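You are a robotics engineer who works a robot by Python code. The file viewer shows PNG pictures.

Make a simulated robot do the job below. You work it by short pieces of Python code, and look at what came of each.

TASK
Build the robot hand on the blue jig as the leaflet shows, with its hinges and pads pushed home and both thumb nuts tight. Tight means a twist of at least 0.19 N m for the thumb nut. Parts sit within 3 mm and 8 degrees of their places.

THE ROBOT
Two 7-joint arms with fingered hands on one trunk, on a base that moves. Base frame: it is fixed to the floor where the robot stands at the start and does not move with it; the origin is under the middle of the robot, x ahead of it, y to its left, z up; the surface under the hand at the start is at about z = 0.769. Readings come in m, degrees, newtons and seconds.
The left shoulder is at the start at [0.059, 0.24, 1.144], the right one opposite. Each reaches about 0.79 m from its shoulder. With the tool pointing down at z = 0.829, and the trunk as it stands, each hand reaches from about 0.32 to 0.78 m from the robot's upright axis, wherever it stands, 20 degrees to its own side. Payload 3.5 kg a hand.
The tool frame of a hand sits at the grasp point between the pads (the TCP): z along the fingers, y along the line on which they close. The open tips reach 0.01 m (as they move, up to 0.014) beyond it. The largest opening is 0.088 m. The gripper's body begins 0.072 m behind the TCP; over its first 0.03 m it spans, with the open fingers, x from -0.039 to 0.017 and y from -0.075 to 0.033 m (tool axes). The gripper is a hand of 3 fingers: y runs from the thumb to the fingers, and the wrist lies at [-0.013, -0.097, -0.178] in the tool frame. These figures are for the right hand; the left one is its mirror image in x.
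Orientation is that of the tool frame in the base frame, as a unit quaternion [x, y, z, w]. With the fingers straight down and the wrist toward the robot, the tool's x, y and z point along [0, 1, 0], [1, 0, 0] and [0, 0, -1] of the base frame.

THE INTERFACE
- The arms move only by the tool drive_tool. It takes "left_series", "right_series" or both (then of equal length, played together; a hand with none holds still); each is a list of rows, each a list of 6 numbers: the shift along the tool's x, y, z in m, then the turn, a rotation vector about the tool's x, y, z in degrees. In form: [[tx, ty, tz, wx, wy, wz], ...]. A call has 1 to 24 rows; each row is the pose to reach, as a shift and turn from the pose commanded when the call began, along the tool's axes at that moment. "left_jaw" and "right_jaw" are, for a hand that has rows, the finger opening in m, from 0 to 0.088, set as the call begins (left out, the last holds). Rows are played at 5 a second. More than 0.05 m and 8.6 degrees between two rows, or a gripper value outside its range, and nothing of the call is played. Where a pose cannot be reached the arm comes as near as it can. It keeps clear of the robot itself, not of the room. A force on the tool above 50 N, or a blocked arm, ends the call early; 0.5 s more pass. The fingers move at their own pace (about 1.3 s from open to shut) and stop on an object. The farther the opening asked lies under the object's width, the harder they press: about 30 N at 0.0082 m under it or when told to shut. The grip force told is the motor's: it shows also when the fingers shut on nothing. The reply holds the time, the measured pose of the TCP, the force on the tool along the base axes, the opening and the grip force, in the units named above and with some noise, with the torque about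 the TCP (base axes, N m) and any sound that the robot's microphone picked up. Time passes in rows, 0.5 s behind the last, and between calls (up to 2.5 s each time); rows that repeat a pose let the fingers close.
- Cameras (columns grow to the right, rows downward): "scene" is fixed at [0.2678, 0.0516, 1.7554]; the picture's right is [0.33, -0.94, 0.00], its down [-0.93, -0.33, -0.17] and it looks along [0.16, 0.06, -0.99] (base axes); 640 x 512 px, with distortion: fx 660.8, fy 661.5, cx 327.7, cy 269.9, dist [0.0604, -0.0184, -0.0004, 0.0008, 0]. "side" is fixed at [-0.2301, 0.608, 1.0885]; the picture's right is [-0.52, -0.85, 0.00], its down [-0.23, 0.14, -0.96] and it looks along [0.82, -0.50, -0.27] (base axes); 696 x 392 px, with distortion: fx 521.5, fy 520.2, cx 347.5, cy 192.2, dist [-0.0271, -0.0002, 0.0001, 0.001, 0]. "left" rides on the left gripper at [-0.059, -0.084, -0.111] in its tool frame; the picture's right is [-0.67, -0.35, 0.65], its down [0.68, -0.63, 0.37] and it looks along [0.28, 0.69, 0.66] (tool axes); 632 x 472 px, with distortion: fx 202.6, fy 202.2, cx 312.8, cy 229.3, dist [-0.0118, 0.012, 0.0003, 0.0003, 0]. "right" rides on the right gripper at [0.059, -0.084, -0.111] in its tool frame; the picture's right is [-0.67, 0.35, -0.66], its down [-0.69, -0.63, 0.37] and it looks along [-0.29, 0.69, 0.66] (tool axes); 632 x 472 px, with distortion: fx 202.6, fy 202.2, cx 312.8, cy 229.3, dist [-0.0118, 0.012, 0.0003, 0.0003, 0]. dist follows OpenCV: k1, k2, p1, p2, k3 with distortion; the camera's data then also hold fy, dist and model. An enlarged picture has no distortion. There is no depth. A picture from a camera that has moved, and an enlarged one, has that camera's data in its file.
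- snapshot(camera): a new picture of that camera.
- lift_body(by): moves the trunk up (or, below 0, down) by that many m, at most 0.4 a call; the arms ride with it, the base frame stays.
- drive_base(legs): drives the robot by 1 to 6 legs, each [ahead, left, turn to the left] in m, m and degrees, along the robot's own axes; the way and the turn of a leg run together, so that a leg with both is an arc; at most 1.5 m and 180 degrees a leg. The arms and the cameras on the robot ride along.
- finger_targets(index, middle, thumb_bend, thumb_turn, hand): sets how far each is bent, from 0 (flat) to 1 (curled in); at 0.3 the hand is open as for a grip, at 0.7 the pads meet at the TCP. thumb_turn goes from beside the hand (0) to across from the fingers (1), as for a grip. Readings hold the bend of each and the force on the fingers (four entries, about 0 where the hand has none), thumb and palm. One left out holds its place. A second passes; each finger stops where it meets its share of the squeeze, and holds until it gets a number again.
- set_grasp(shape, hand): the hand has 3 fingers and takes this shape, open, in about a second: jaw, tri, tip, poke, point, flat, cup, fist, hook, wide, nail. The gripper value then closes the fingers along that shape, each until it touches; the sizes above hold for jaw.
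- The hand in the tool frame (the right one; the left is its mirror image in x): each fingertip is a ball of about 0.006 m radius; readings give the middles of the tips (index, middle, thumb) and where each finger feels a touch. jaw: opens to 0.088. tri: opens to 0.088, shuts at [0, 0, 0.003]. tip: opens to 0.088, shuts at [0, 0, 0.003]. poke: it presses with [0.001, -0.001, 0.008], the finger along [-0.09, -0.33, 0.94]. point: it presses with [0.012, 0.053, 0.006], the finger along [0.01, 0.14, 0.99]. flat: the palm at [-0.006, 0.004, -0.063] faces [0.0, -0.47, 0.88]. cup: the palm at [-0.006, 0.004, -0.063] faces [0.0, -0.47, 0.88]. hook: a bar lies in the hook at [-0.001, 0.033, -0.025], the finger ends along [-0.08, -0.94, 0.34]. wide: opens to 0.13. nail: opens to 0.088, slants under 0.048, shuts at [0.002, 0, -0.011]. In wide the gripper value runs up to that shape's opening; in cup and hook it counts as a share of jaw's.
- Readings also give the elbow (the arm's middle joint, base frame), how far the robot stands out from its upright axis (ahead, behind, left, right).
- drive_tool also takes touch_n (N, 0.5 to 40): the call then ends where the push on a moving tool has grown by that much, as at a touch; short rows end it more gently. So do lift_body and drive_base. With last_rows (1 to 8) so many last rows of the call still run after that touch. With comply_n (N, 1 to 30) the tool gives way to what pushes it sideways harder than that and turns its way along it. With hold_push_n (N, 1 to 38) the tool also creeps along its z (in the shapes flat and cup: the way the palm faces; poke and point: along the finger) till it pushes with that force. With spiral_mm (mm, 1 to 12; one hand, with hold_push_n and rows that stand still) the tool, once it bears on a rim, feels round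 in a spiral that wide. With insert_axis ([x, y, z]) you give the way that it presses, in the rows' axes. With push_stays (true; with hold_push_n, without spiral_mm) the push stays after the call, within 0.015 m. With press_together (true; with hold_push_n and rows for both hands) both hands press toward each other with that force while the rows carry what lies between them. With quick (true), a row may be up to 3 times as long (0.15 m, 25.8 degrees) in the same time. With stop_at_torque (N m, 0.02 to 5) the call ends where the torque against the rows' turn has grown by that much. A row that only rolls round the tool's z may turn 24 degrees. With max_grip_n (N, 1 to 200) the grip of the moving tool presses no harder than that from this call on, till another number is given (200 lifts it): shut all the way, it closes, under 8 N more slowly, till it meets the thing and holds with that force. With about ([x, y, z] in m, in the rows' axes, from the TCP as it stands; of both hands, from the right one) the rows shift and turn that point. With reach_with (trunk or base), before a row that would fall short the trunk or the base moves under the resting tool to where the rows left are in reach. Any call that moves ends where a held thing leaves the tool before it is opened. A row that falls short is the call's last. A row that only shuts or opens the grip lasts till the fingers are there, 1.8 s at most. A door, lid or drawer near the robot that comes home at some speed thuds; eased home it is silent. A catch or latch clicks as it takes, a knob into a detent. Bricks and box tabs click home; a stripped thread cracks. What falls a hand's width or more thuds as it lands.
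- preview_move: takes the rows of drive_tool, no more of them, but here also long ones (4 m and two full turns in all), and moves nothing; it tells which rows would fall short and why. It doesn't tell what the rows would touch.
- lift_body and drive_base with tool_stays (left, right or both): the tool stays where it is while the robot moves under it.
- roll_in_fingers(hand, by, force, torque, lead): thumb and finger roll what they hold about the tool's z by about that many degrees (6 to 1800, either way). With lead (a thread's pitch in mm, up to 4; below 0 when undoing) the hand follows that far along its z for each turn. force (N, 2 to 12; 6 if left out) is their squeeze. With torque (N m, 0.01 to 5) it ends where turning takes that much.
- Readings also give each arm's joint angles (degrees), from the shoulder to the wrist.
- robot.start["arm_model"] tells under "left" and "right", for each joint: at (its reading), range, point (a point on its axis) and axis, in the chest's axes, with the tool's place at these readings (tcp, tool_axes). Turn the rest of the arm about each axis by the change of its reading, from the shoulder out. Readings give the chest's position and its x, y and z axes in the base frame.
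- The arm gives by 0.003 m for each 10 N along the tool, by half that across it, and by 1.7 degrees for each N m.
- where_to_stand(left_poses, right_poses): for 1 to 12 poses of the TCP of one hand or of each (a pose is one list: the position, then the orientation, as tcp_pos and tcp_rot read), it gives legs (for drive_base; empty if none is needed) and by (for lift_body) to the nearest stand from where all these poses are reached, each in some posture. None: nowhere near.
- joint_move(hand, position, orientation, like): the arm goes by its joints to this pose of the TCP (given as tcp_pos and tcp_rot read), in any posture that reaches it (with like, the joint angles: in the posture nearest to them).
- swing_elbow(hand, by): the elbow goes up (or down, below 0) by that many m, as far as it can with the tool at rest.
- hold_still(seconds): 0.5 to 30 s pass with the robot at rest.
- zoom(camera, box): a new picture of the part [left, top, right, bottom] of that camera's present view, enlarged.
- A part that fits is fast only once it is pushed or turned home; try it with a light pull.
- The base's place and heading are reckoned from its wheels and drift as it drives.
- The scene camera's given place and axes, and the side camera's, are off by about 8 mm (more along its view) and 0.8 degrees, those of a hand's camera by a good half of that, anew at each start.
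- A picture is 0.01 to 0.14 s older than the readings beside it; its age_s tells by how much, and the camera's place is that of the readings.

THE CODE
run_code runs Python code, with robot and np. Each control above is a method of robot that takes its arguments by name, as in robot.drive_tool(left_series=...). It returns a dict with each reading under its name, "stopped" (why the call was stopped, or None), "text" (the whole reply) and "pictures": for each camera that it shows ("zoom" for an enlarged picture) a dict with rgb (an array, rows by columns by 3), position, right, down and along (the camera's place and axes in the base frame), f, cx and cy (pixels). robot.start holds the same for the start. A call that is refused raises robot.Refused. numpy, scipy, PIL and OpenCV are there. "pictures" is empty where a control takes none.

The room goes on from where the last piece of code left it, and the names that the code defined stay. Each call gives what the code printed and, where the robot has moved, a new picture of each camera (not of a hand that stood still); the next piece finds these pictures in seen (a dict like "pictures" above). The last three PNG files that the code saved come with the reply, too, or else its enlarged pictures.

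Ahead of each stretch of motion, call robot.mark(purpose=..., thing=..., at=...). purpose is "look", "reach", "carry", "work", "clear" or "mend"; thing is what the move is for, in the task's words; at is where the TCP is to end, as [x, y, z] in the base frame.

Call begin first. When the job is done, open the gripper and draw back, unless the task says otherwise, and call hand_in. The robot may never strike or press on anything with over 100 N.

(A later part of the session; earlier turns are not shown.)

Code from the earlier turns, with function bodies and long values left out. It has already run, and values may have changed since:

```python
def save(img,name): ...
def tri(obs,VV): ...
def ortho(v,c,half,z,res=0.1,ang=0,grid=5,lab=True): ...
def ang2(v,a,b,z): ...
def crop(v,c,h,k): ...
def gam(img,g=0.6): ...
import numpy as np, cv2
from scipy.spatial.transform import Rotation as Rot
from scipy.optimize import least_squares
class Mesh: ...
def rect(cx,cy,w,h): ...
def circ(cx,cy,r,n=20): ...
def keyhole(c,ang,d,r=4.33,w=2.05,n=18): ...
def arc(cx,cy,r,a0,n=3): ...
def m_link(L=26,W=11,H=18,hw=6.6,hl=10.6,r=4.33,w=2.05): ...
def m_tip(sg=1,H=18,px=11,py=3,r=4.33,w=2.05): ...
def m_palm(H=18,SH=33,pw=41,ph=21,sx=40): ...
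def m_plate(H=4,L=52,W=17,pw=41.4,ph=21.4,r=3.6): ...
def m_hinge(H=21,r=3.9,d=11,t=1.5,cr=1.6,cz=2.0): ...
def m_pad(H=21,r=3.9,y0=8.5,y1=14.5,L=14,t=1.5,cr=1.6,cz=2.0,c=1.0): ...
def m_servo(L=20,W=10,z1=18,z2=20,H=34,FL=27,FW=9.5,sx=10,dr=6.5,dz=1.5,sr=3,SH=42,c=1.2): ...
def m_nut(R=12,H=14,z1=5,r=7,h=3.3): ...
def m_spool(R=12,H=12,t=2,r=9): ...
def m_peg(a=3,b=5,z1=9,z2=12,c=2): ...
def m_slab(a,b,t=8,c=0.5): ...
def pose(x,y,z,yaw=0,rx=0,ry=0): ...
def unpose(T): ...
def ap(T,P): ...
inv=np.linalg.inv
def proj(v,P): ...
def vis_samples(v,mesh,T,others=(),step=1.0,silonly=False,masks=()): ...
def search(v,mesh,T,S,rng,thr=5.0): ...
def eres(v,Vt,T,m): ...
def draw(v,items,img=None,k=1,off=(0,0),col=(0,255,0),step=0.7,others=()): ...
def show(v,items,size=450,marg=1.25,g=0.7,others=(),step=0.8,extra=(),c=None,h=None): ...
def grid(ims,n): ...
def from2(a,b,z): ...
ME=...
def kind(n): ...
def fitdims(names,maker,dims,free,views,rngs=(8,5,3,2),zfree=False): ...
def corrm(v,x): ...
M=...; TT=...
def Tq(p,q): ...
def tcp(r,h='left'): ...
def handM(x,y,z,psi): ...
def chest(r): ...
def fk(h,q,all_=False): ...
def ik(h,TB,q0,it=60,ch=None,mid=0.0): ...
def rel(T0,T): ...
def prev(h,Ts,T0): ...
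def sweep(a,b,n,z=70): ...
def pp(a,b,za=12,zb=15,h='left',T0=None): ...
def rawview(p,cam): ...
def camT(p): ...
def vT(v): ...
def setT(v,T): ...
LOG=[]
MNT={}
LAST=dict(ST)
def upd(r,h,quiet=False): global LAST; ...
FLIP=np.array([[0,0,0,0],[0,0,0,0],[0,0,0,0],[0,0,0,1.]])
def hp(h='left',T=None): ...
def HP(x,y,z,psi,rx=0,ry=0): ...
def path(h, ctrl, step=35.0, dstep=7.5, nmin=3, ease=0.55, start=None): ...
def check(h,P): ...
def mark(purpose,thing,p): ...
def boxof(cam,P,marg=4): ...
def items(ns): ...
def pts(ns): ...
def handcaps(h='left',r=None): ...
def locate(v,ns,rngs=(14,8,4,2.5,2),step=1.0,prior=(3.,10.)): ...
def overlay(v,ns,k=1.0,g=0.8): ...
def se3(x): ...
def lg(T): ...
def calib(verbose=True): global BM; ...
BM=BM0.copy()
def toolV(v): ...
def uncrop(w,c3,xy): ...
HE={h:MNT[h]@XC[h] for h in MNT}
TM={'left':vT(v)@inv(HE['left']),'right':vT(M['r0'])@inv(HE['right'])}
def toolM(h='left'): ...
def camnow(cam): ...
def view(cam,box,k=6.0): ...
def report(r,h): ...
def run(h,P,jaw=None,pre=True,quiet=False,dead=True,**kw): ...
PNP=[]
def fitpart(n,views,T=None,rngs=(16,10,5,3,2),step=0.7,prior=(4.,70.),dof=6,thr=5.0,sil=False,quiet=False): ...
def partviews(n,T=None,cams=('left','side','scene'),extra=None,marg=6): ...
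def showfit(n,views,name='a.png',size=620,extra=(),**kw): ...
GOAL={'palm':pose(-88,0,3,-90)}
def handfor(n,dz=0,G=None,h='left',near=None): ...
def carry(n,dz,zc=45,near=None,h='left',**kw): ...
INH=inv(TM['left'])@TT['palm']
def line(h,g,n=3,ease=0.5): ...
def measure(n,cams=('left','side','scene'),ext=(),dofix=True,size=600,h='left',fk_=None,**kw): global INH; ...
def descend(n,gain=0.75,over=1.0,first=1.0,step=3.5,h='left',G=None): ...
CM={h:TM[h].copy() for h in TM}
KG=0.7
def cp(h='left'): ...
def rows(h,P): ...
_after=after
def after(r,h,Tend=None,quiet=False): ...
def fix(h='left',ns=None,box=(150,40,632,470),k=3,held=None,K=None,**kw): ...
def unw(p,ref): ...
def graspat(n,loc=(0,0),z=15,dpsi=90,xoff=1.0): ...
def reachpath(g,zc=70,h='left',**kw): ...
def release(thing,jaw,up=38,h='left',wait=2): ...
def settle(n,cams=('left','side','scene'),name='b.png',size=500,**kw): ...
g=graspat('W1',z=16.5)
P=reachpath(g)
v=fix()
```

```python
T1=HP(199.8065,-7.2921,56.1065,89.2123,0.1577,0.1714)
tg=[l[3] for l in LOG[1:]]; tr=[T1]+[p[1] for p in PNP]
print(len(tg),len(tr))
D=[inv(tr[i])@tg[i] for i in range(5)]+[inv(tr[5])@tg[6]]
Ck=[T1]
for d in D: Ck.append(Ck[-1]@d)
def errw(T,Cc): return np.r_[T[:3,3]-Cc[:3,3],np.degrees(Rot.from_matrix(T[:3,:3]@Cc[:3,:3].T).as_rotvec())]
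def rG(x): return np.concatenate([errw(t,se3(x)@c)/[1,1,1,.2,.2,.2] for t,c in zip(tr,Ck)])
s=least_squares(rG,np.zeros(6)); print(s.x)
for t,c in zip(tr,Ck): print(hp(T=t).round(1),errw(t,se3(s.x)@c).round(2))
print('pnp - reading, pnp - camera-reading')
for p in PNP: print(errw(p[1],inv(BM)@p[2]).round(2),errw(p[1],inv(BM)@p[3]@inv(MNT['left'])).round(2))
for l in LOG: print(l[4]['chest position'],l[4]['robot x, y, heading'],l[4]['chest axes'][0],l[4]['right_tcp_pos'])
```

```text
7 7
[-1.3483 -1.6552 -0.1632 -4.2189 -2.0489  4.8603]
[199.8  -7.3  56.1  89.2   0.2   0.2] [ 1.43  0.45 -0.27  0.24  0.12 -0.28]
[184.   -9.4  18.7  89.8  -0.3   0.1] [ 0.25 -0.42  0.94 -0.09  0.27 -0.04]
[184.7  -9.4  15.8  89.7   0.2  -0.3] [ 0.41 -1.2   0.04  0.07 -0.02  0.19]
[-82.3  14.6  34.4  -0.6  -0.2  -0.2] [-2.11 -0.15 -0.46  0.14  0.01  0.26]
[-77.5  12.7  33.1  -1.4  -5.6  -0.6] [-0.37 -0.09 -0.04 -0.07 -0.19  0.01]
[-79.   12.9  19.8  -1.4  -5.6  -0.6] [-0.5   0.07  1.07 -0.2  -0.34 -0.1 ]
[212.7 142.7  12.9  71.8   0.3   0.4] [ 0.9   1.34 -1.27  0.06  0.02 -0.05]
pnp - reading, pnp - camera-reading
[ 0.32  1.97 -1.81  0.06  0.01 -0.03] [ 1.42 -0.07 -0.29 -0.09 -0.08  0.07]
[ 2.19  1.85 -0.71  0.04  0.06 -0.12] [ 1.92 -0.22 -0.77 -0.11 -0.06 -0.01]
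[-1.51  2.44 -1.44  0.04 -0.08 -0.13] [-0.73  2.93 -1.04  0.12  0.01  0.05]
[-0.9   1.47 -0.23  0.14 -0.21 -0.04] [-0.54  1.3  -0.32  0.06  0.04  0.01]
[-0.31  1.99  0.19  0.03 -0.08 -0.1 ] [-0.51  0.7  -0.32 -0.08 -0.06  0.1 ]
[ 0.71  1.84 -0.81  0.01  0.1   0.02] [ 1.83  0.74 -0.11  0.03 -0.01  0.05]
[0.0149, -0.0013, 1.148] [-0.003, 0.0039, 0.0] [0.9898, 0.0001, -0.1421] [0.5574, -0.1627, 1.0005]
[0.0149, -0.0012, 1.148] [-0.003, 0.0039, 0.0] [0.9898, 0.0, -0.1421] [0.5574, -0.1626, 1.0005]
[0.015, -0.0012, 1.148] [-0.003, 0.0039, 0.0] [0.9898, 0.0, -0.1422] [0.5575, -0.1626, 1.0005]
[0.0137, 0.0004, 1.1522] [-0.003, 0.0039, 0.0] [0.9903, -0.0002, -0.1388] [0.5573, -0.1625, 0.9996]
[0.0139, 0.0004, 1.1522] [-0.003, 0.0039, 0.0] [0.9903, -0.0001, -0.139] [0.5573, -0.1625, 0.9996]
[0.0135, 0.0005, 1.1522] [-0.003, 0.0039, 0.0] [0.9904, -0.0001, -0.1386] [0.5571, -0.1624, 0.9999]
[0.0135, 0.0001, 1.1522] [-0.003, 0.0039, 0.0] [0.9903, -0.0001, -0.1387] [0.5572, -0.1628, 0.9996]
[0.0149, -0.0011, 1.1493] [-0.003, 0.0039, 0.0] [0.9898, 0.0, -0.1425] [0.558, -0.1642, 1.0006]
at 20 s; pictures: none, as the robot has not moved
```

```python
def Ad(T):
    R=T[:3,:3]; t=T[:3,3]/1000; S=np.array([[0,-t[2],t[1]],[t[2],0,-t[0]],[-t[1],t[0],0]]); A=np.zeros((6,6)); A[:3,:3]=R; A[3:,3:]=R; A[:3,3:]=S@R; return A
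RM=np.diag([1,1,1,3,3,3.])**2
CL={'left':se3(s.x)@Ck[-1],'right':TM['right'].copy()}; PC={'left':RM/3,'right':RM*2}
PRI={}
def rows(h,P):
    d=lg(inv(CM[h])@CL[h]); dw=CL[h][:3,3]-CM[h][:3,3]; rw=Rot.from_matrix(CL[h][:3,:3]@CM[h][:3,:3].T).as_rotvec(); out=[]; L=0; last=cp(h)
    for p in P:
        p=np.array(list(p)+[0]*(6-len(p))); dd=p-last; dd[3]=(dd[3]+180)%360-180; L+=np.linalg.norm(dd[:3])+abs(dd[3])*2; last=p
        f=float(np.clip(1-(L-45)/100,0,1)); T=HP(*p); T[:3,3]+=f*dw; T[:3,:3]=Rot.from_rotvec(f*rw).as_matrix()@T[:3,:3]; out.append(rel(CL[h],T))
    return out
def rowT(x): T=np.eye(4); T[:3,3]=np.array(x[:3])*1000; T[:3,:3]=Rot.from_rotvec(np.radians(x[3:])).as_matrix(); return T
def after(r,h,Tend=None,quiet=False,row=None):
    global LAST
    ok=Tend is not None and not r['stopped']
    if ok:
        TM[h]=Tend; Dl=rowT(row); CL[h]=CL[h]@Dl; A=Ad(inv(Dl)); PC[h]=A@PC[h]@A.T+RM*0.01
    else:
        a,b=inv(BM)@tcp(LAST,h),inv(BM)@tcp(r,h); T=TM[h].copy()
        T[:3,3]+=b[:3,3]-a[:3,3]; T[:3,:3]=b[:3,:3]@a[:3,:3].T@T[:3,:3]; TM[h]=T; CL[h]=T.copy(); PC[h]=RM*3
    CM[h]=TM[h].copy(); PRI[h]=(CM[h].copy(),CL[h].copy(),PC[h].copy(),ok)
    LAST=r; LOG.append((h,r['time'],tcp(r,h),TM[h].copy(),{k:v for k,v in r.items() if k!='pictures'},row))
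    if not quiet: report(r,h)
    return r
def run(h,P,jaw=None,pre=True,quiet=False,dead=True,**kw):
    if pre:
        c=check(h,P)
        if not c.startswith('every'): raise RuntimeError(c)
    rw=rows(h,P); a={h+'_series':rw}
    if jaw is not None: a[h+'_jaw']=jaw/1000
    return after(robot.drive_tool(**a,**kw),h,HP(*P[-1]) if dead else None,quiet,rw[-1])
def fix(h='left',ns=None,box=(150,40,632,470),k=3,held=None,K=None,**kw):
    v=view(h,box,k); ns=[n for n in TT if n!=held] if ns is None else ns
    locate(v,ns,**kw); TM[h]=vT(v)@inv(HE[h]); v['caps']=handcaps(h)
    C0,L0,P0,ok=PRI[h]; Kk=P0@np.linalg.inv(P0+RM); CL[h]=L0@se3(Kk@lg(inv(L0)@TM[h])); PC[h]=(np.eye(6)-Kk)@P0
    CM[h]=C0@se3(lg(inv(C0)@TM[h])*((KG if ok else 1.0) if K is None else K))
    PNP.append((h,TM[h].copy(),tcp(LAST,h),v['rep'],v['info'],C0.copy(),L0.copy())); print('  hand',hp(h).round(2),' err',(hp(h)-hp(T=C0)).round(2),'chain err',errw(TM[h],L0).round(2))
    return v
CM['left']=CL['left']@se3(0.7*lg(inv(CL['left'])@TM['left']))
def grasp(n,g,F=15,h='left',wait=3,cams=('left','side'),**kw):
    global INH
    g=unw(g,cp(h)[3]); r=run(h,[g]*wait,jaw=0,max_grip_n=F)
    fix(h,held=n); vv=partviews(n,cams=cams); TT[n]=fitpart(n,vv,**kw); showfit(n,vv,'b.png',450)
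    INH=inv(TM[h])@TT[n]; print('  in hand',unpose(FLIP@INH).round(2)); return r
def carry(n,dz,zc=45,near=None,h='left',**kw):
    c=cp(h); g=handfor(n,dz,near=near); zt=max(c[2],g[2]-dz)+zc
    ctrl=[np.r_[c[:2],zt-8,c[3:]],np.r_[c[:2]*0.9+g[:2]*0.1,zt+10,c[3]*0.9+g[3]*0.1,c[4:]],np.r_[g[:2]*0.93+c[:2]*0.07,zt+10,g[3]*0.93+c[3]*0.07,g[4:]],np.r_[g[:2],max(zt-8,g[2]+14),g[3:]],np.r_[g[:2],g[2]+7,g[3:]],g]
    return path(h,ctrl,start=c,**kw)
def descend(n,over=1.0,first=1.0,step=3.5,h='left',G=None,dz=0):
    c=cp(h); t=handfor(n,dz,G,near=c[3]); t[2]-=over
    z0=c[2]-first; N=max(1,int(np.ceil((z0-t[2])/step)))
    return [np.r_[t[:2],z,t[3:]] for z in np.linspace(z0,t[2],N+1)]
r=grasp('W1',graspat('W1',z=14.5))
```

```text
t 21.4 stopped: None | hand [211.57 140.94  14.5   71.72   0.     0.  ] read [210.6 139.   14.8  71.8   0.2  -0.1] w 0.0166 grip 5.4 F [0.3, 1.1, 0.4] Tq [0.02, 0.04, 0.01]
  tips [[-0.0049, 0.0155, 0.0028], [0.0092, 0.0143, 0.004], [-0.0009, -0.0165, 0.0029]] ff [0.9, 1.6, 0.0, 0.0, 2.3, 0.1] q [67.7, 42.3, -77.1, 92.0, 52.3, -72.3, 97.8] elbow [0.3226, 0.3636, 1.0497]
  TEXT: ["left joints allow a turn about the tool's z of: [40.0, -70.0]", 'left_mean force: [-0.19, 0.05, 0.12]', 'left_touch: [[-0.0053, 0.0105, 0.0032], [0.0082, 0.0088, 0.0038], [-0.0002, -0.0113, 0.0037]]']
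locate 2643 med 0.26 shift [-0.6   0.07  0.01] rot [ 0.18 -0.18 -0.13]
  hand [211.14 141.47  14.87  71.76   0.25  -0.12]  err [-0.43  0.53  0.37  0.03  0.25 -0.12] chain err [ 0.2   1.47 -0.52  0.29 -0.1  -0.  ]
fit W1 [210.91 141.85  -0.02 -15.49   0.15   0.07] n [297, 415] med [0.2, 0.14] sd [0.02 0.03 0.03 2.02 1.25 1.24]
  in hand [  0.22   0.35 -14.9  -87.24   0.15   0.16]
at 21 s; pictures: scene, left, side, b.png
```

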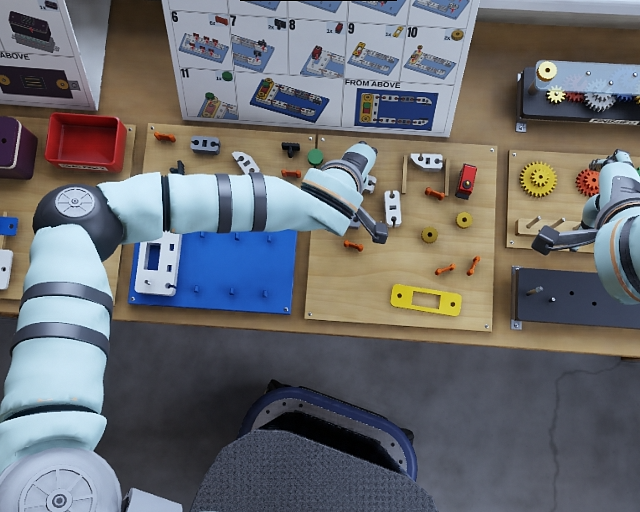

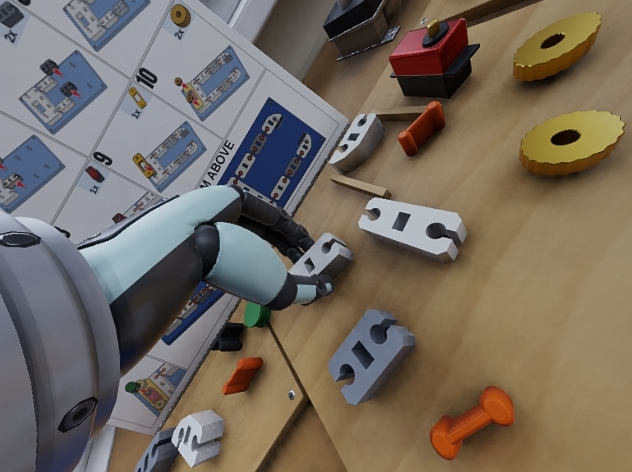

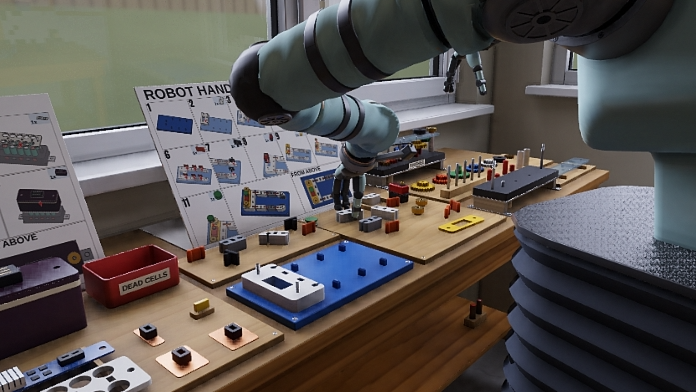

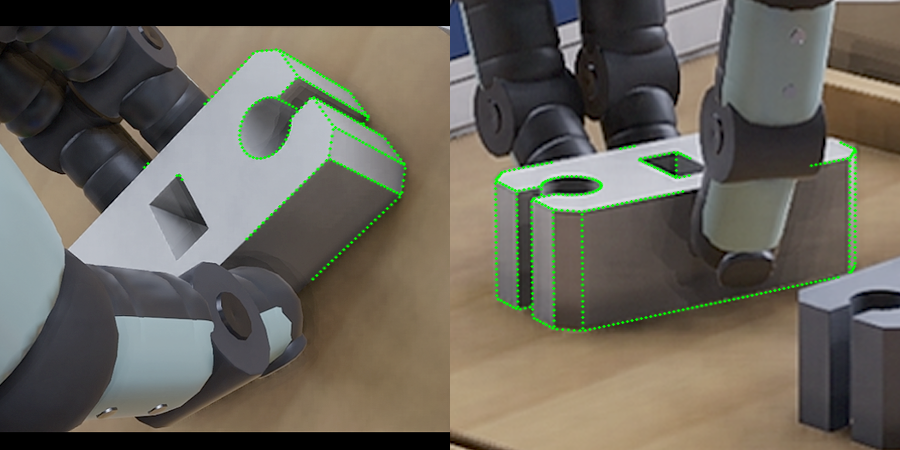

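```python
GOAL.update(W1=pose(-20,42,3,0),W2=pose(-20,-42,3,0),G1=pose(33,-42,3,0),G2=pose(33,42,3,0),T1=pose(82,-42,3,0),T2=pose(82,42,3,0))
P=carry('W1',15,zc=40); mark('carry','white link',handfor('W1'))
r=run('left',P)
vv=measure('W1',ext=['peg2'])
```

```text
t 24.3 stopped: None | hand [-19.71  41.73  32.9   87.24   0.15  -0.16] read [-20.6  38.8  32.8  87.1  -0.1  -0.4] w 0.0157 grip 14.7 F [0.5, 0.0, -0.2] Tq [0.0, 0.05, 0.02]
  tips [[-0.0064, 0.0133, 0.0024], [0.0092, 0.0143, 0.004], [-0.0011, -0.0152, 0.0022]] ff [7.9, 5.9, 0.0, 0.1, 13.7, 0.0] q [48.5, 82.7, -76.2, 131.0, 40.2, -74.3, 119.9] elbow [0.1811, 0.5154, 1.1186]
  TEXT: ["left joints allow a turn about the tool's z of: [50.0, -40.0]", 'left_touch: [[-0.0061, 0.0108, 0.0024], [0.01, 0.0103, 0.0038], [-0.0008, -0.0101, 0.0028]]']
locate 2216 med 0.21 shift [-1.51 -0.52 -0.76] rot [0.15 0.23 0.01]
  hand [-20.58  41.26  31.86  87.06   0.09  -0.34]  err [-0.88 -0.47 -1.04 -0.18 -0.07 -0.19] chain err [-0.88 -0.47 -1.04 -0.07 -0.19 -0.18]
fit W1 [-20.    41.42  17.15  -0.67  -1.48  -1.49] n [300, 379, 308] med [0.21, 0.19, 0.15] sd [0.02 0.02 0.03 1.64 1.13 1.02]
  in hand [  0.17  -0.49 -14.71 -87.73  -1.23   1.51]
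at 24 s; pictures: scene, left, side, a.png
```

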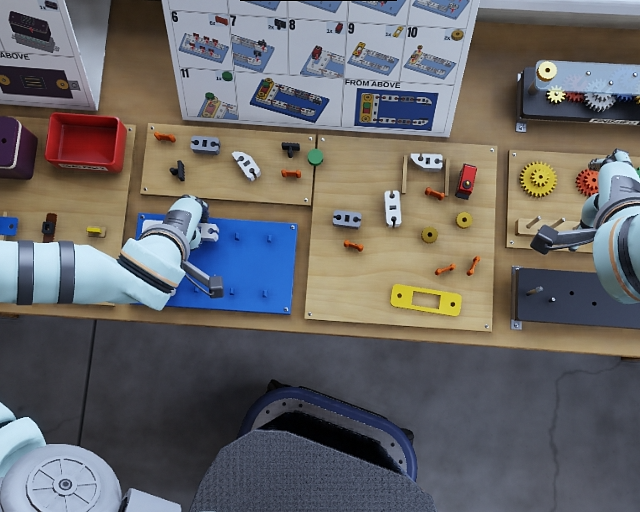

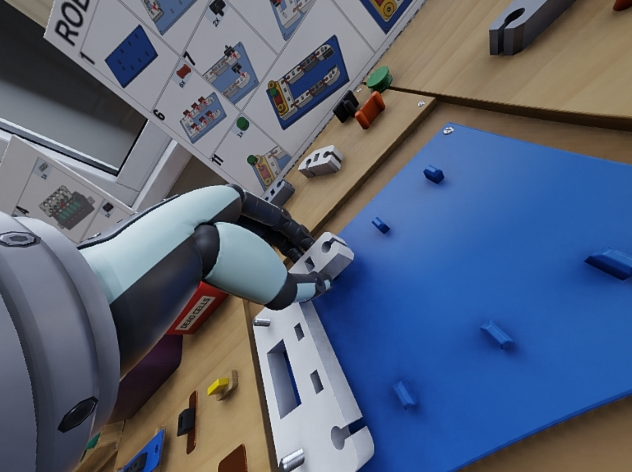

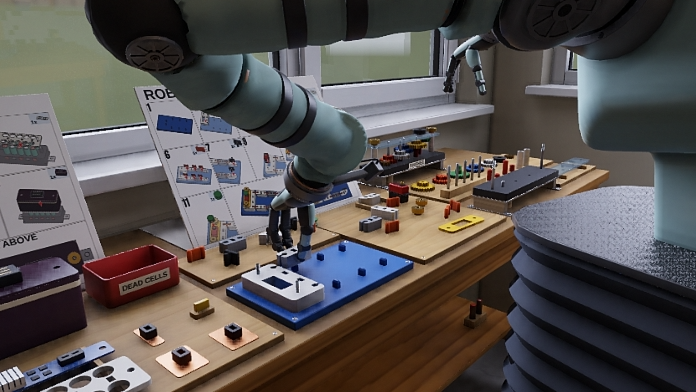

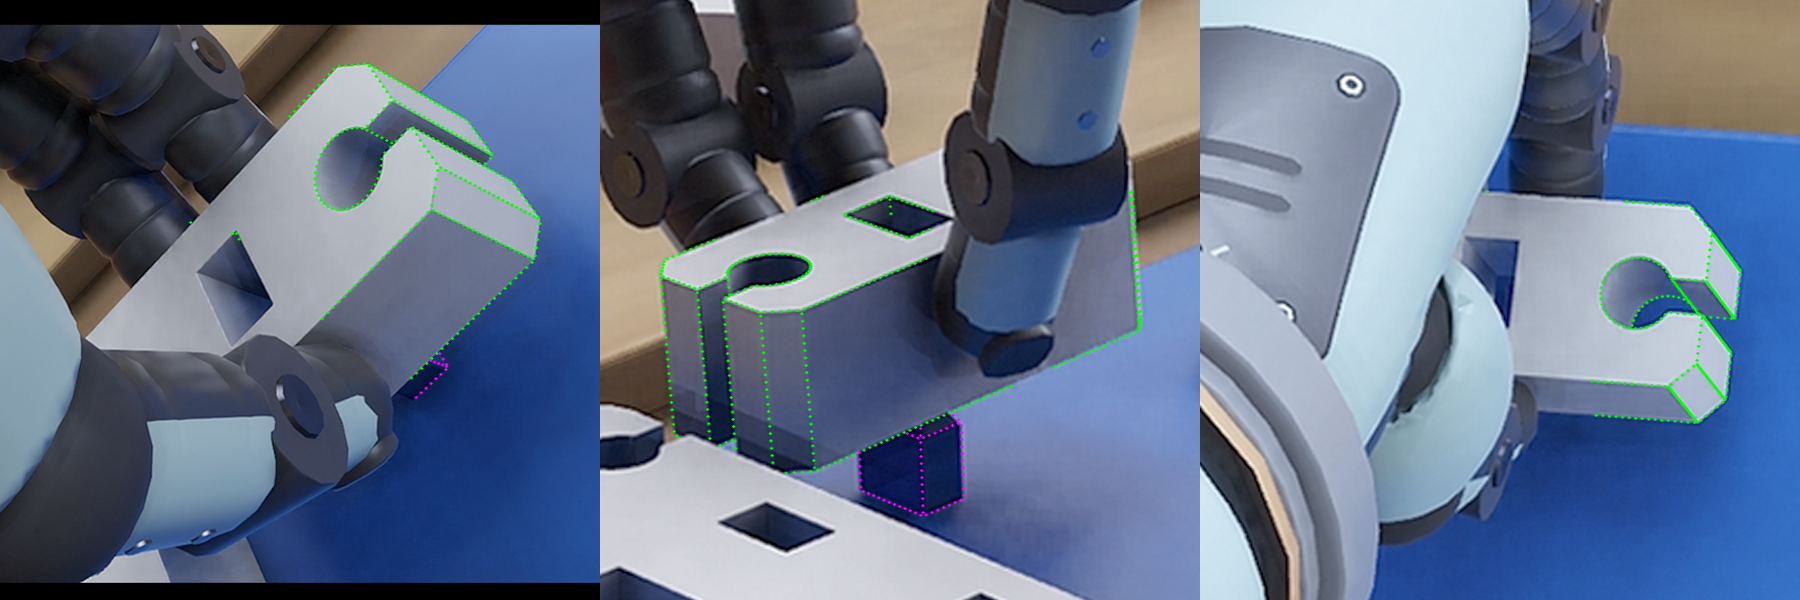

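```python
P=descend('W1',over=0.8); print(np.array(P).round(2))
r=run('left',P,touch_n=6)
vv=measure('W1',ext=['peg2'],size=450)
```

```text
[[-20.19  41.45  31.17  87.73   1.56   1.17]
 [-20.19  41.45  28.32  87.73   1.56   1.17]
 [-20.19  41.45  25.47  87.73   1.56   1.17]
 [-20.19  41.45  22.61  87.73   1.56   1.17]
 [-20.19  41.45  19.76  87.73   1.56   1.17]
 [-20.19  41.45  16.91  87.73   1.56   1.17]]
t 25.9 stopped: None | hand [-20.19  41.45  16.91  87.73   1.56   1.17] read [-20.   38.5  16.9  87.7   1.4   1.3] w 0.0157 grip 14.4 F [1.1, 0.7, 1.5] Tq [0.02, 0.01, 0.0]
  tips [[-0.0064, 0.0133, 0.0024], [0.0092, 0.0143, 0.004], [-0.0011, -0.0152, 0.0022]] ff [8.7, 6.4, 0.0, 0.1, 14.0, 0.1] q [48.4, 79.9, -78.4, 129.6, 37.4, -77.6, 122.8] elbow [0.187, 0.512, 1.1073]
  TEXT: ["left joints allow a turn about the tool's z of: [60.0, -40.0]", 'left_touch: [[-0.0062, 0.0105, 0.0034], [0.0092, 0.0101, 0.0043], [-0.0012, -0.0106, 0.0029]]']
locate 2058 med 0.21 shift [-0.06 -0.25  0.64] rot [-0.02  0.05  0.2 ]
  hand [-20.28  41.16  17.52  87.59   1.46   1.29]  err [-0.08 -0.29  0.61 -0.14 -0.1   0.12] chain err [-0.46 -0.63  0.27 -0.14  0.05 -0.23]
fit W1 [-20.16  41.77   3.     0.12   0.07   0.06] n [297, 265, 301] med [0.27, 0.19, 0.15] sd [0.02 0.04 0.03 1.79 1.08 1.29]
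  in hand [  0.26  -0.43 -14.52 -87.47  -1.28   1.33]
at 26 s; pictures: scene, left, side, a.png
```

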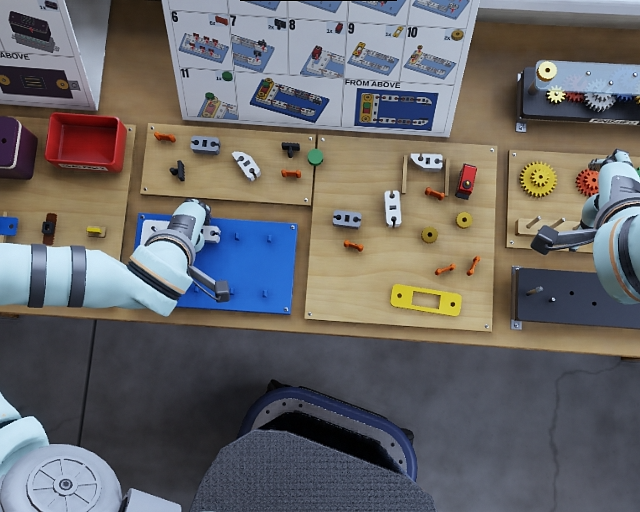

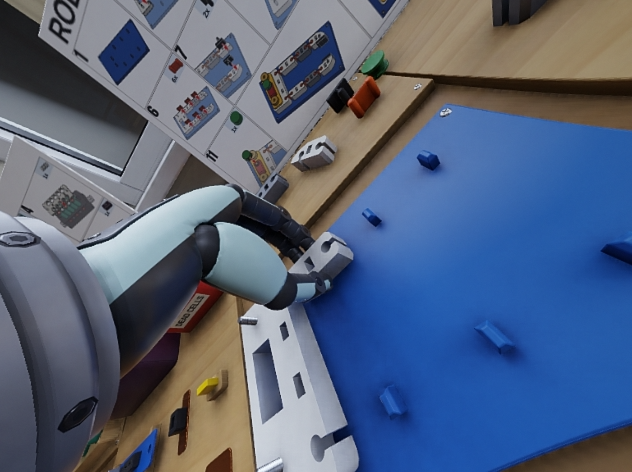

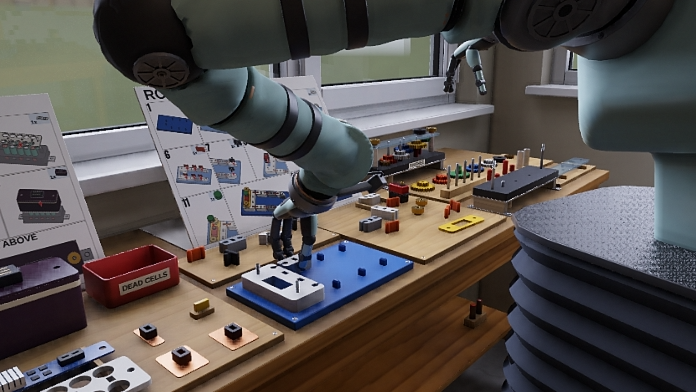

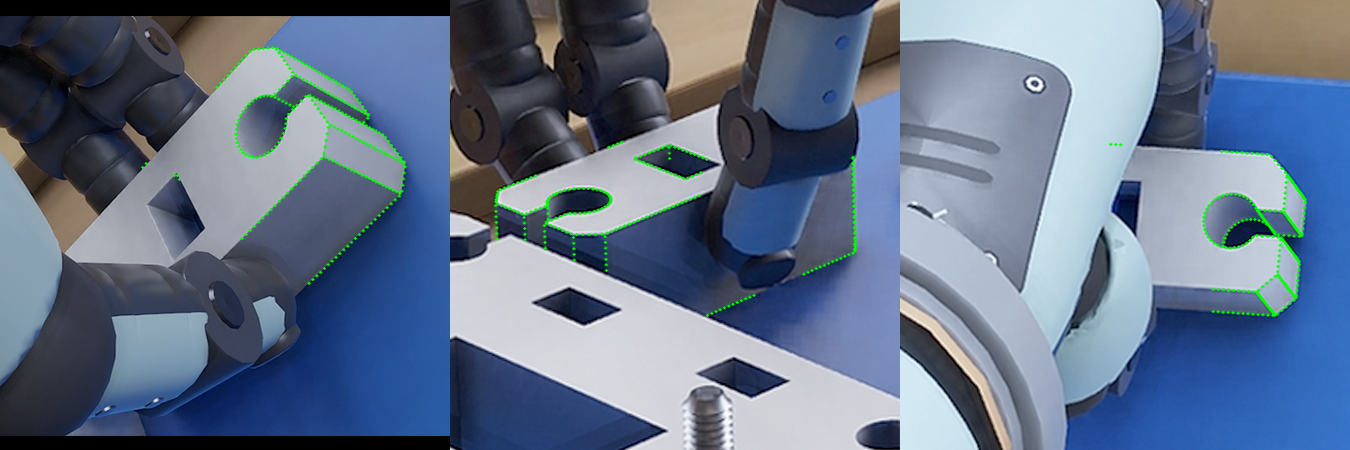

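```python
a=tri(dict(sc0=(1744,496),r0=(322,279)),M); b=tri(dict(sc0=(1777,273),r0=(475,166)),M); print(a,b)
a2=tri(dict(sc0=(2000,511),r0=(560,381)),M); b2=tri(dict(sc0=(2030,290),r0=(672,267)),M); print(a2,b2)
ME['rail']=Mesh().box((0,0),(b[0]-a[0])/2,(b[1]-a[1])/2,[(0,0),(0,(a[2]+b[2])/2)]).done()
TT['rail1']=pose(*((a+b)/2)[:2],0); TT['rail2']=pose(*((a2+b2)/2)[:2],0)
from scipy.spatial import cKDTree
def surf(m):
    if not hasattr(m,'S'):
        out=[m.V]
        for Q in m.Q:
            na=int(np.linalg.norm(Q[1]-Q[0]))+2; nb=int(np.linalg.norm(Q[3]-Q[0]))+2
            s_,t_=np.meshgrid(np.linspace(0,1,na),np.linspace(0,1,nb)); s_=s_.reshape(-1,1);t_=t_.reshape(-1,1)
            out.append(Q[0]*(1-s_)*(1-t_)+Q[1]*s_*(1-t_)+Q[2]*s_*t_+Q[3]*(1-s_)*t_)
        for i in m.big:
            if abs(m.N[i][2])>0.99:
                L=m.V[m.f[i][0]]; lo,hi=L.min(0),L.max(0); g=np.array([(x,y,lo[2]) for x in np.arange(lo[0],hi[0],1.5) for y in np.arange(lo[1],hi[1],1.5)])
                ins=np.array([sum(cv2.pointPolygonTest(m.V[Lp][:,:2].astype(np.float32),(float(p[0]),float(p[1])),False)>0 for Lp in m.f[i])%2==1 for p in g]); out.append(g[ins])
        m.S=cKDTree(np.vstack(out))
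    return m.S
def fingerballs(w,h='left'):
    y=w/2+6.0; B=[]
    a=np.radians(np.interp(y,[6,15,42,50],[58,48,30,25]))
    for x in (-5,9.3):
        t=np.array([x,y,3.3]); d=t+15*np.array([0,np.sin(a),-np.cos(a)]); p=d+np.array([0,np.interp(y,[6,42],[12,2]),-23])
        B+=[(t+(d-t)*s_,6.3) for s_ in (0,.35,.7)]+[(d+[dx,0,0],7) for dx in (-2.5,2.5)]+[(d+(p-d)*s_,7.5) for s_ in (.33,.66,1)]
    a=np.radians(np.interp(y,[6,15,32,43],[42,35,20,5])); t=np.array([0,-y-0.7,3.0]); d=t+20*np.array([0,-np.sin(a),-np.cos(a)])
    B+=[(t+(d-t)*s_,6.8) for s_ in (0,.33,.66)]+[(d+[dx,0,0],7.5) for dx in (-3,3)]+[(d+[0,-3*k_,-9*k_],8) for k_ in (1,2)]
    Cn=np.array([b[0] for b in B]); Cn[:,0]*=1 if h=='left' else -1
    return Cn,np.array([b[1] for b in B])
def clear(p,w,skip=(),h='left',top=4):
    Cn,rr=fingerballs(w,h); Pw=ap(HP(*p),Cn); out=[]
    for n in TT:
        if n in skip or np.linalg.norm(TT[n][:2,3]-np.array(p[:2]))>130: continue
        d=surf(ME[kind(n)]).query(ap(inv(TT[n]),Pw))[0]-rr; out.append((round(float(d.min()),1),n))
    return sorted(out)[:top]
for off in (0,-3):
    g=graspat('W2',loc=(off,0),z=16,dpsi=-92.7); print(g,clear(g,34))
```

```text
[278.7658 127.4619   8.4129] [284.0235 186.8596   9.3421]
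[343.706  126.9173  11.1051] [348.989  186.148   11.2951]
[265.4513  99.8953  16.       4.7835   0.       0.    ] [(5.4, 'W2'), (10.9, 'rail1'), (13.1, 'G1'), (16.5, 'H4')]
[265.842   96.9209  16.       4.7835   0.       0.    ] [(5.4, 'W2'), (12.4, 'G1'), (13.8, 'rail1'), (18.3, 'H4')]
at 26 s; pictures: none, as the robot has not moved
```

```python
def reach(n,g,jaw,thing,h='left',zc=62,dz=1.5):
    g2=np.array(g,float); g2[2]+=dz; print('clearance',clear(g,jaw,h=h))
    P=reachpath(g2,zc,h); mark('reach',thing,g); r=run(h,P,jaw=jaw); return fix(h)
r=release('white link',34,up=28)
g=graspat('W2',z=14.5,dpsi=-92.5)
v=reach('W2',g,36,'second white link')
r=grasp('W2',g)
```

```text
t 28.9 stopped: None | hand [-20.25  41.25  45.34  87.63   1.49   1.25] read [-18.1  39.   45.6  87.7   1.3   1.2] w 0.034 grip 0.1 F [-0.4, -0.1, 0.3] Tq [0.0, 0.01, 0.01]
  tips [[-0.006, 0.0225, 0.0037], [0.0087, 0.023, 0.0037], [-0.0009, -0.0241, 0.0031]] ff [0.0, 0.1, 0.1, 0.0, 0.0, 0.0] q [50.7, 82.8, -76.6, 133.3, 42.5, -79.5, 121.9] elbow [0.1876, 0.5145, 1.1249]
  TEXT: ["left joints allow a turn about the tool's z of: [50.0, -40.0]"]
clearance [(6.4, 'W2'), (10.7, 'rail1'), (11.7, 'G1'), (15.5, 'H4')]
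t 33.1 stopped: None | hand [265.45  99.9   16.     4.98   0.     0.  ] read [266.6  97.1  16.4   5.2  -0.1   0. ] w 0.0351 grip 0.1 F [0.1, 0.1, -0.1] Tq [0.02, 0.03, 0.0]
  tips [[-0.0058, 0.0244, 0.0029], [0.0088, 0.0242, 0.0028], [-0.0009, -0.0241, 0.0031]] ff [0.0, 0.1, 0.0, 0.1, 0.1, 0.1] q [75.7, 40.3, -85.4, 79.0, 104.0, -37.4, -12.5] elbow [0.3418, 0.3406, 1.0805]
  TEXT: ["left joints allow a turn about the tool's z of: [60.0, 0.0]"]
locate 1927 med 0.29 shift [ 1.04  0.48 -0.37] rot [-0.13 -0.05 -0.18]
  hand [266.24 100.58  15.58   5.2   -0.05  -0.  ]  err [ 0.78  0.68 -0.42  0.22 -0.05 -0.  ] chain err [ 0.78  0.68 -0.42 -0.05 -0.    0.22]
t 34.1 stopped: None | hand [265.45  99.9   14.5    4.98   0.     0.  ] read [265.3  96.9  16.7   5.2  -0.1   0. ] w 0.0182 grip 4.6 F [-0.2, 0.4, 0.0] Tq [0.0, 0.02, -0.01]
  tips [[-0.0052, 0.0161, 0.0044], [0.009, 0.0151, 0.0024], [-0.0005, -0.0183, 0.0029]] ff [0.3, 0.6, 0.0, 0.0, 0.7, 0.1] q [75.6, 40.5, -85.5, 79.4, 103.7, -37.2, -12.3] elbow [0.3438, 0.3442, 1.0792]
  TEXT: ["left joints allow a turn about the tool's z of: [60.0, 0.0]", 'left_mean force: [0.19, -0.24, 0.03]', 'left_touch: [[-0.0053, 0.01, 0.0043], [0.0092, 0.0101, 0.0032], [0.0001, -0.012, 0.0033]]']
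locate 1698 med 0.35 shift [-0.59 -0.37  0.77] rot [-0.13 -0.05 -0.2 ]
  hand [264.62  99.73  15.22   5.22  -0.06  -0.01]  err [-0.84 -0.17  0.72  0.23 -0.06 -0.01] chain err [-0.42  0.11  0.5  -0.09 -0.02  0.35]
fit W2 [265.2  100.93  -0.02  95.59  -0.    -0.14] n [307, 417] med [0.15, 0.12] sd [0.02 0.04 0.04 1.88 1.39 1.31]
  in hand [  0.69   1.16 -15.24  90.37   0.05  -0.13]
at 34 s; pictures: scene, left, side, b.png
```

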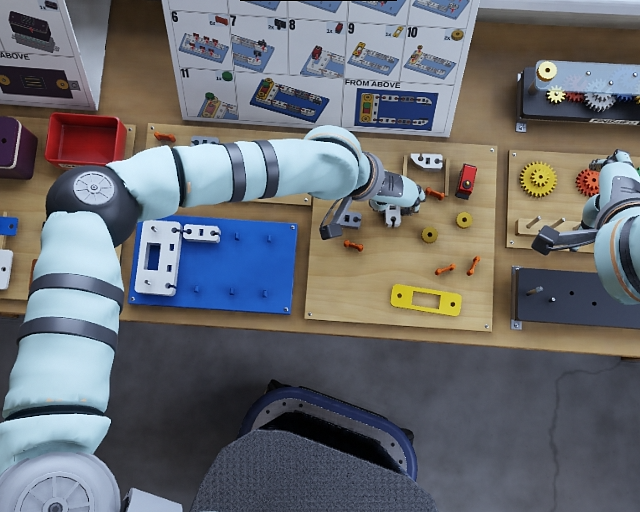

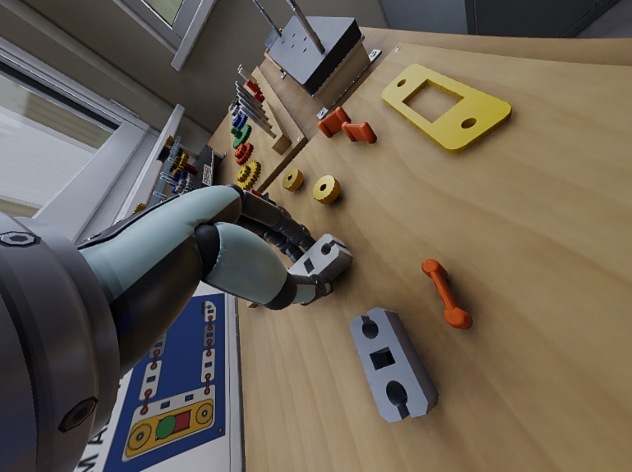

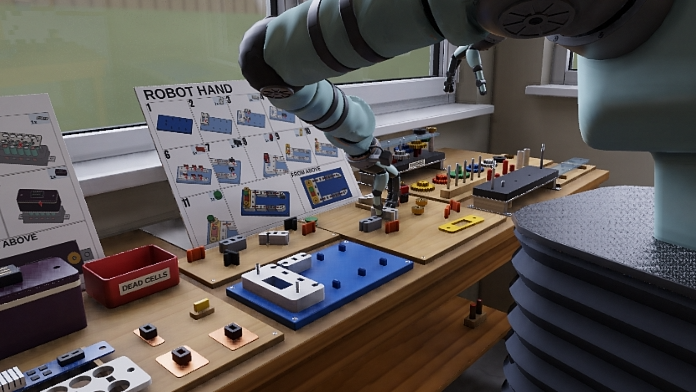

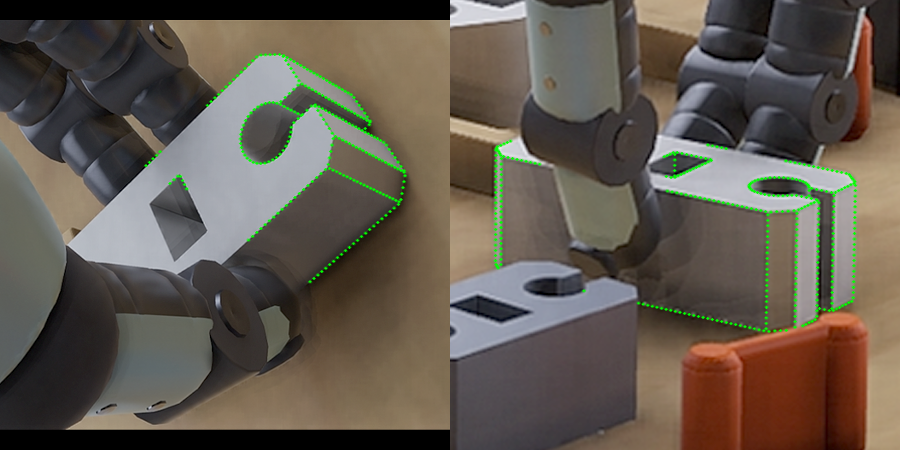

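```python
GOAL['W2']=pose(-20,-42,3,180)
P=carry('W2',15,zc=40); print(P[-1]); mark('carry','second white link',handfor('W2'))
r=run('left',P)
vv=measure('W2',ext=['peg3'],size=450)
```

```text
[-18.8541 -42.6672  33.2407  89.6272  -0.1304  -0.0442]
Traceback (most recent call last):
  File "code33", line 4, in <module>
    r=run('left',P)
  File "code28", line 29, in run
    if not c.startswith('every'): raise RuntimeError(c)
                                  ^^^^^^^^^^^^^^^^^^^^^
RuntimeError: left hand would fall short: row 14, 15, 16 (row 14: joint 4 at its end (1 is at the shoulder); short by 0.007 m and 2.0 degrees; another posture of the arm reaches the last pose; with reach_with the robot looks for a place from which the rows are in reach)
at 34 s; pictures: scene, side
```

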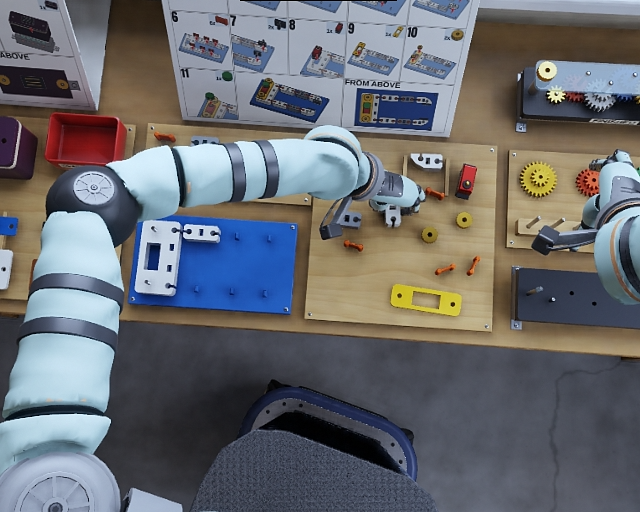

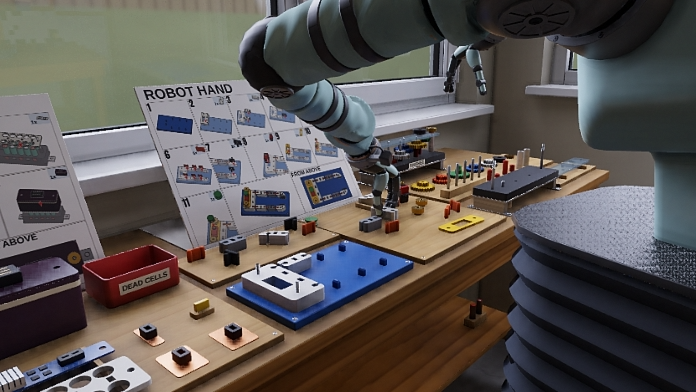

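```python
print(np.array(P).round(0)[-7:])
def pq(p): T=BM@HP(*p); return [float(x) for x in np.r_[T[:3,3]/1000,Rot.from_matrix(T[:3,:3]).as_quat()]]
crit=[(-20,-42,60,90),(-49,-42,65,90),(82,-42,18,-90),(82,42,18,-90),(-88,0,35,-90),(314,177,14,92),(373,148,32,80),(391,21,19,-23.5),(349,13,19,113),(323,-35,8,85),(374,90,12,60)]
print(robot.where_to_stand(left_poses=[pq(p) for p in crit])['text'])
# shoulder-wrist distance limits from the arm model
q=np.array(LAST['left_joint angles'])
for q4 in (2,30,120,135,144):
    q[3]=q4; T,p,a=fk('left',q,True); print(q4,np.linalg.norm(ap(T,[13,-97,-178])-p[1]).round(0),np.linalg.norm(p[5]-p[1]).round(0),ap(inv(T),p[5]).round(0))
sh=ap(inv(BM)@chest(LAST),p[1]); print(sh)
T,p,a=fk('left',LAST['left_joint angles'],True); wl=ap(inv(T),p[5])
for c in crit: print(c,[np.linalg.norm(ap(HP(*c),wl)-sh-[0,dy,dz]).round(0) for dy,dz in ((0,0),(-15,30),(-25,50))])
print([ (k,x) for k,x in LAST.items() if k.startswith(('trunk','chest'))])
```

```text
[[ 69.   2.  68.  63.  -0.  -0.]
 [ 48.  -9.  67.  70.  -0.  -0.]
 [ 27. -20.  66.  76.  -0.  -0.]
 [  9. -29.  64.  81.  -0.  -0.]
 [ -7. -37.  60.  86.  -0.  -0.]
 [-19. -42.  47.  90.  -0.  -0.]
 [-19. -43.  33.  90.  -0.  -0.]]
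legs: [[0.075, -0.15, 0.0]]
by: 0.0
2 588.0 588.0 [  13.  -97. -178.]
30 582.0 582.0 [  13.  -97. -178.]
120 344.0 344.0 [  13.  -97. -178.]
135 279.0 278.0 [  13.  -97. -178.]
144 237.0 237.0 [  13.  -97. -178.]
[ -43.3923 -299.7094  388.0514]
(-20, -42, 60, 90) [np.float64(220.0), np.float64(252.0), np.float64(273.0)]
(-49, -42, 65, 90) [np.float64(218.0), np.float64(249.0), np.float64(270.0)]
(82, -42, 18, -90) [np.float64(426.0), np.float64(453.0), np.float64(471.0)]
(82, 42, 18, -90) [np.float64(498.0), np.float64(524.0), np.float64(541.0)]
(-88, 0, 35, -90) [np.float64(435.0), np.float64(461.0), np.float64(479.0)]
(314, 177, 14, 92) [np.float64(551.0), np.float64(573.0), np.float64(588.0)]
(373, 148, 32, 80) [np.float64(554.0), np.float64(574.0), np.float64(588.0)]
(391, 21, 19, -23.5) [np.float64(545.0), np.float64(566.0), np.float64(581.0)]
(349, 13, 19, 113) [np.float64(509.0), np.float64(528.0), np.float64(541.0)]
(323, -35, 8, 85) [np.float64(435.0), np.float64(455.0), np.float64(470.0)]
(374, 90, 12, 60) [np.float64(515.0), np.float64(536.0), np.float64(551.0)]
[('trunk travel left (down, up)', [-0.225, 0.23]), ('chest position', [0.0156, -0.0007, 1.1497]), ('chest axes', [[0.9898, 0.0, -0.1423], [0.0, 1.0, 0.0003], [0.1423, -0.0003, 0.9898]])]
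at 34 s; pictures: scene, side
```

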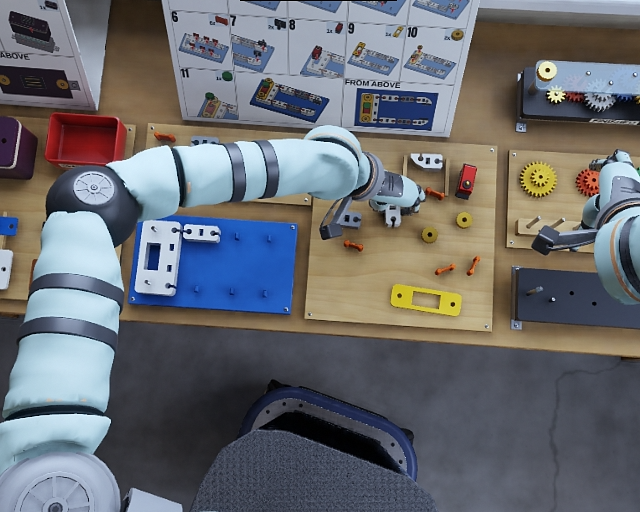

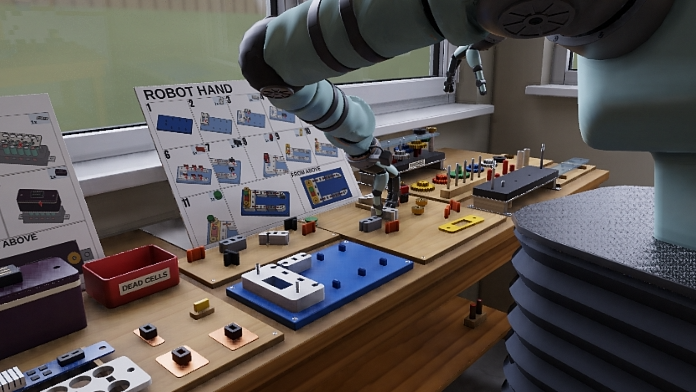

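```python
mark('carry','second white link',handfor('W2'))
b=LAST; r=robot.lift_body(by=0.035); TM['right'][:3,3]+=(inv(BM)@tcp(r,'right'))[:3,3]-(inv(BM)@tcp(b,'right'))[:3,3]
after(r,'left'); print(r['chest position'],r['chest axes'][0],r['trunk travel left (down, up)'])
v=fix(held='W2'); TT['W2']=TM['left']@INH
def carry2(n,dz,zt,near=None,h='left',**kw):
    c=cp(h); g=handfor(n,dz,near=near)
    ctrl=[np.r_[c[:2]*0.8+g[:2]*0.2,zt,c[3]*0.8+g[3]*0.2,c[4:]],np.r_[g[:2]*0.9+c[:2]*0.1,zt,g[3]*0.9+c[3]*0.1,g[4:]],np.r_[g[:2],g[2]+14,g[3:]],np.r_[g[:2],g[2]+7,g[3:]],g]
    return path(h,ctrl,start=c,**kw)
P=carry2('W2',15,58); print(np.array(P).round(0)); print(check('left',P))
```

```text
t 35.1 stopped: None | hand [263.23  99.61  47.32   5.1   -0.28   0.12] read [263.9  96.8  48.8   5.1  -0.3   0.1] w 0.0158 grip 15.2 F [-0.2, -0.4, -0.7] Tq [0.0, -0.04, -0.01]
  tips [[-0.005, 0.0141, 0.0043], [0.009, 0.0151, 0.0024], [0.0011, -0.0149, 0.0022]] ff [10.1, 4.4, 0.1, 0.0, 14.5, 0.0] q [60.7, 34.2, -62.7, 74.3, 96.1, -55.0, -12.7] elbow [0.3104, 0.3378, 1.0561]
  TEXT: ['left_touch: [[-0.0051, 0.0109, 0.0032], [0.0089, 0.0108, 0.0024], [0.0004, -0.0109, 0.0021]]']
[0.0054, -0.0008, 1.1839] [0.9945, 0.0, -0.1049] [-0.26, 0.195]
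locate 1709 med 0.28 shift [0.64 0.05 1.68] rot [ 0.13  0.05 -0.12]
  hand [264.07  99.35  48.96   5.09  -0.43   0.02]  err [ 0.85 -0.25  1.64 -0.02 -0.15 -0.1 ] chain err [ 0.85 -0.25  1.64 -0.15 -0.1  -0.02]
[[253.  94.  51.   8.  -0.   0.]
 [239.  87.  52.  13.  -0.   0.]
 [221.  78.  54.  18.  -0.   0.]
 [201.  68.  55.  24.  -0.   0.]
 [179.  57.  57.  31.  -0.   0.]
 [155.  45.  57.  38.  -0.   0.]
 [131.  32.  58.  45.  -0.  -0.]
 [106.  20.  58.  52.  -0.  -0.]
 [ 82.   8.  58.  60.  -0.  -0.]
 [ 58.  -4.  58.  67.  -0.  -0.]
 [ 36. -15.  57.  73.  -0.  -0.]
 [ 16. -25.  56.  79.  -0.  -0.]
 [ -2. -34.  53.  85.  -0.  -0.]
 [-16. -41.  47.  89.  -0.  -0.]
 [-19. -43.  33.  90.  -0.  -0.]]
every row is in reach
at 35 s; pictures: scene, right, left, side, 322_zoom.png, 323_zoom.png, 324_zoom.png
```

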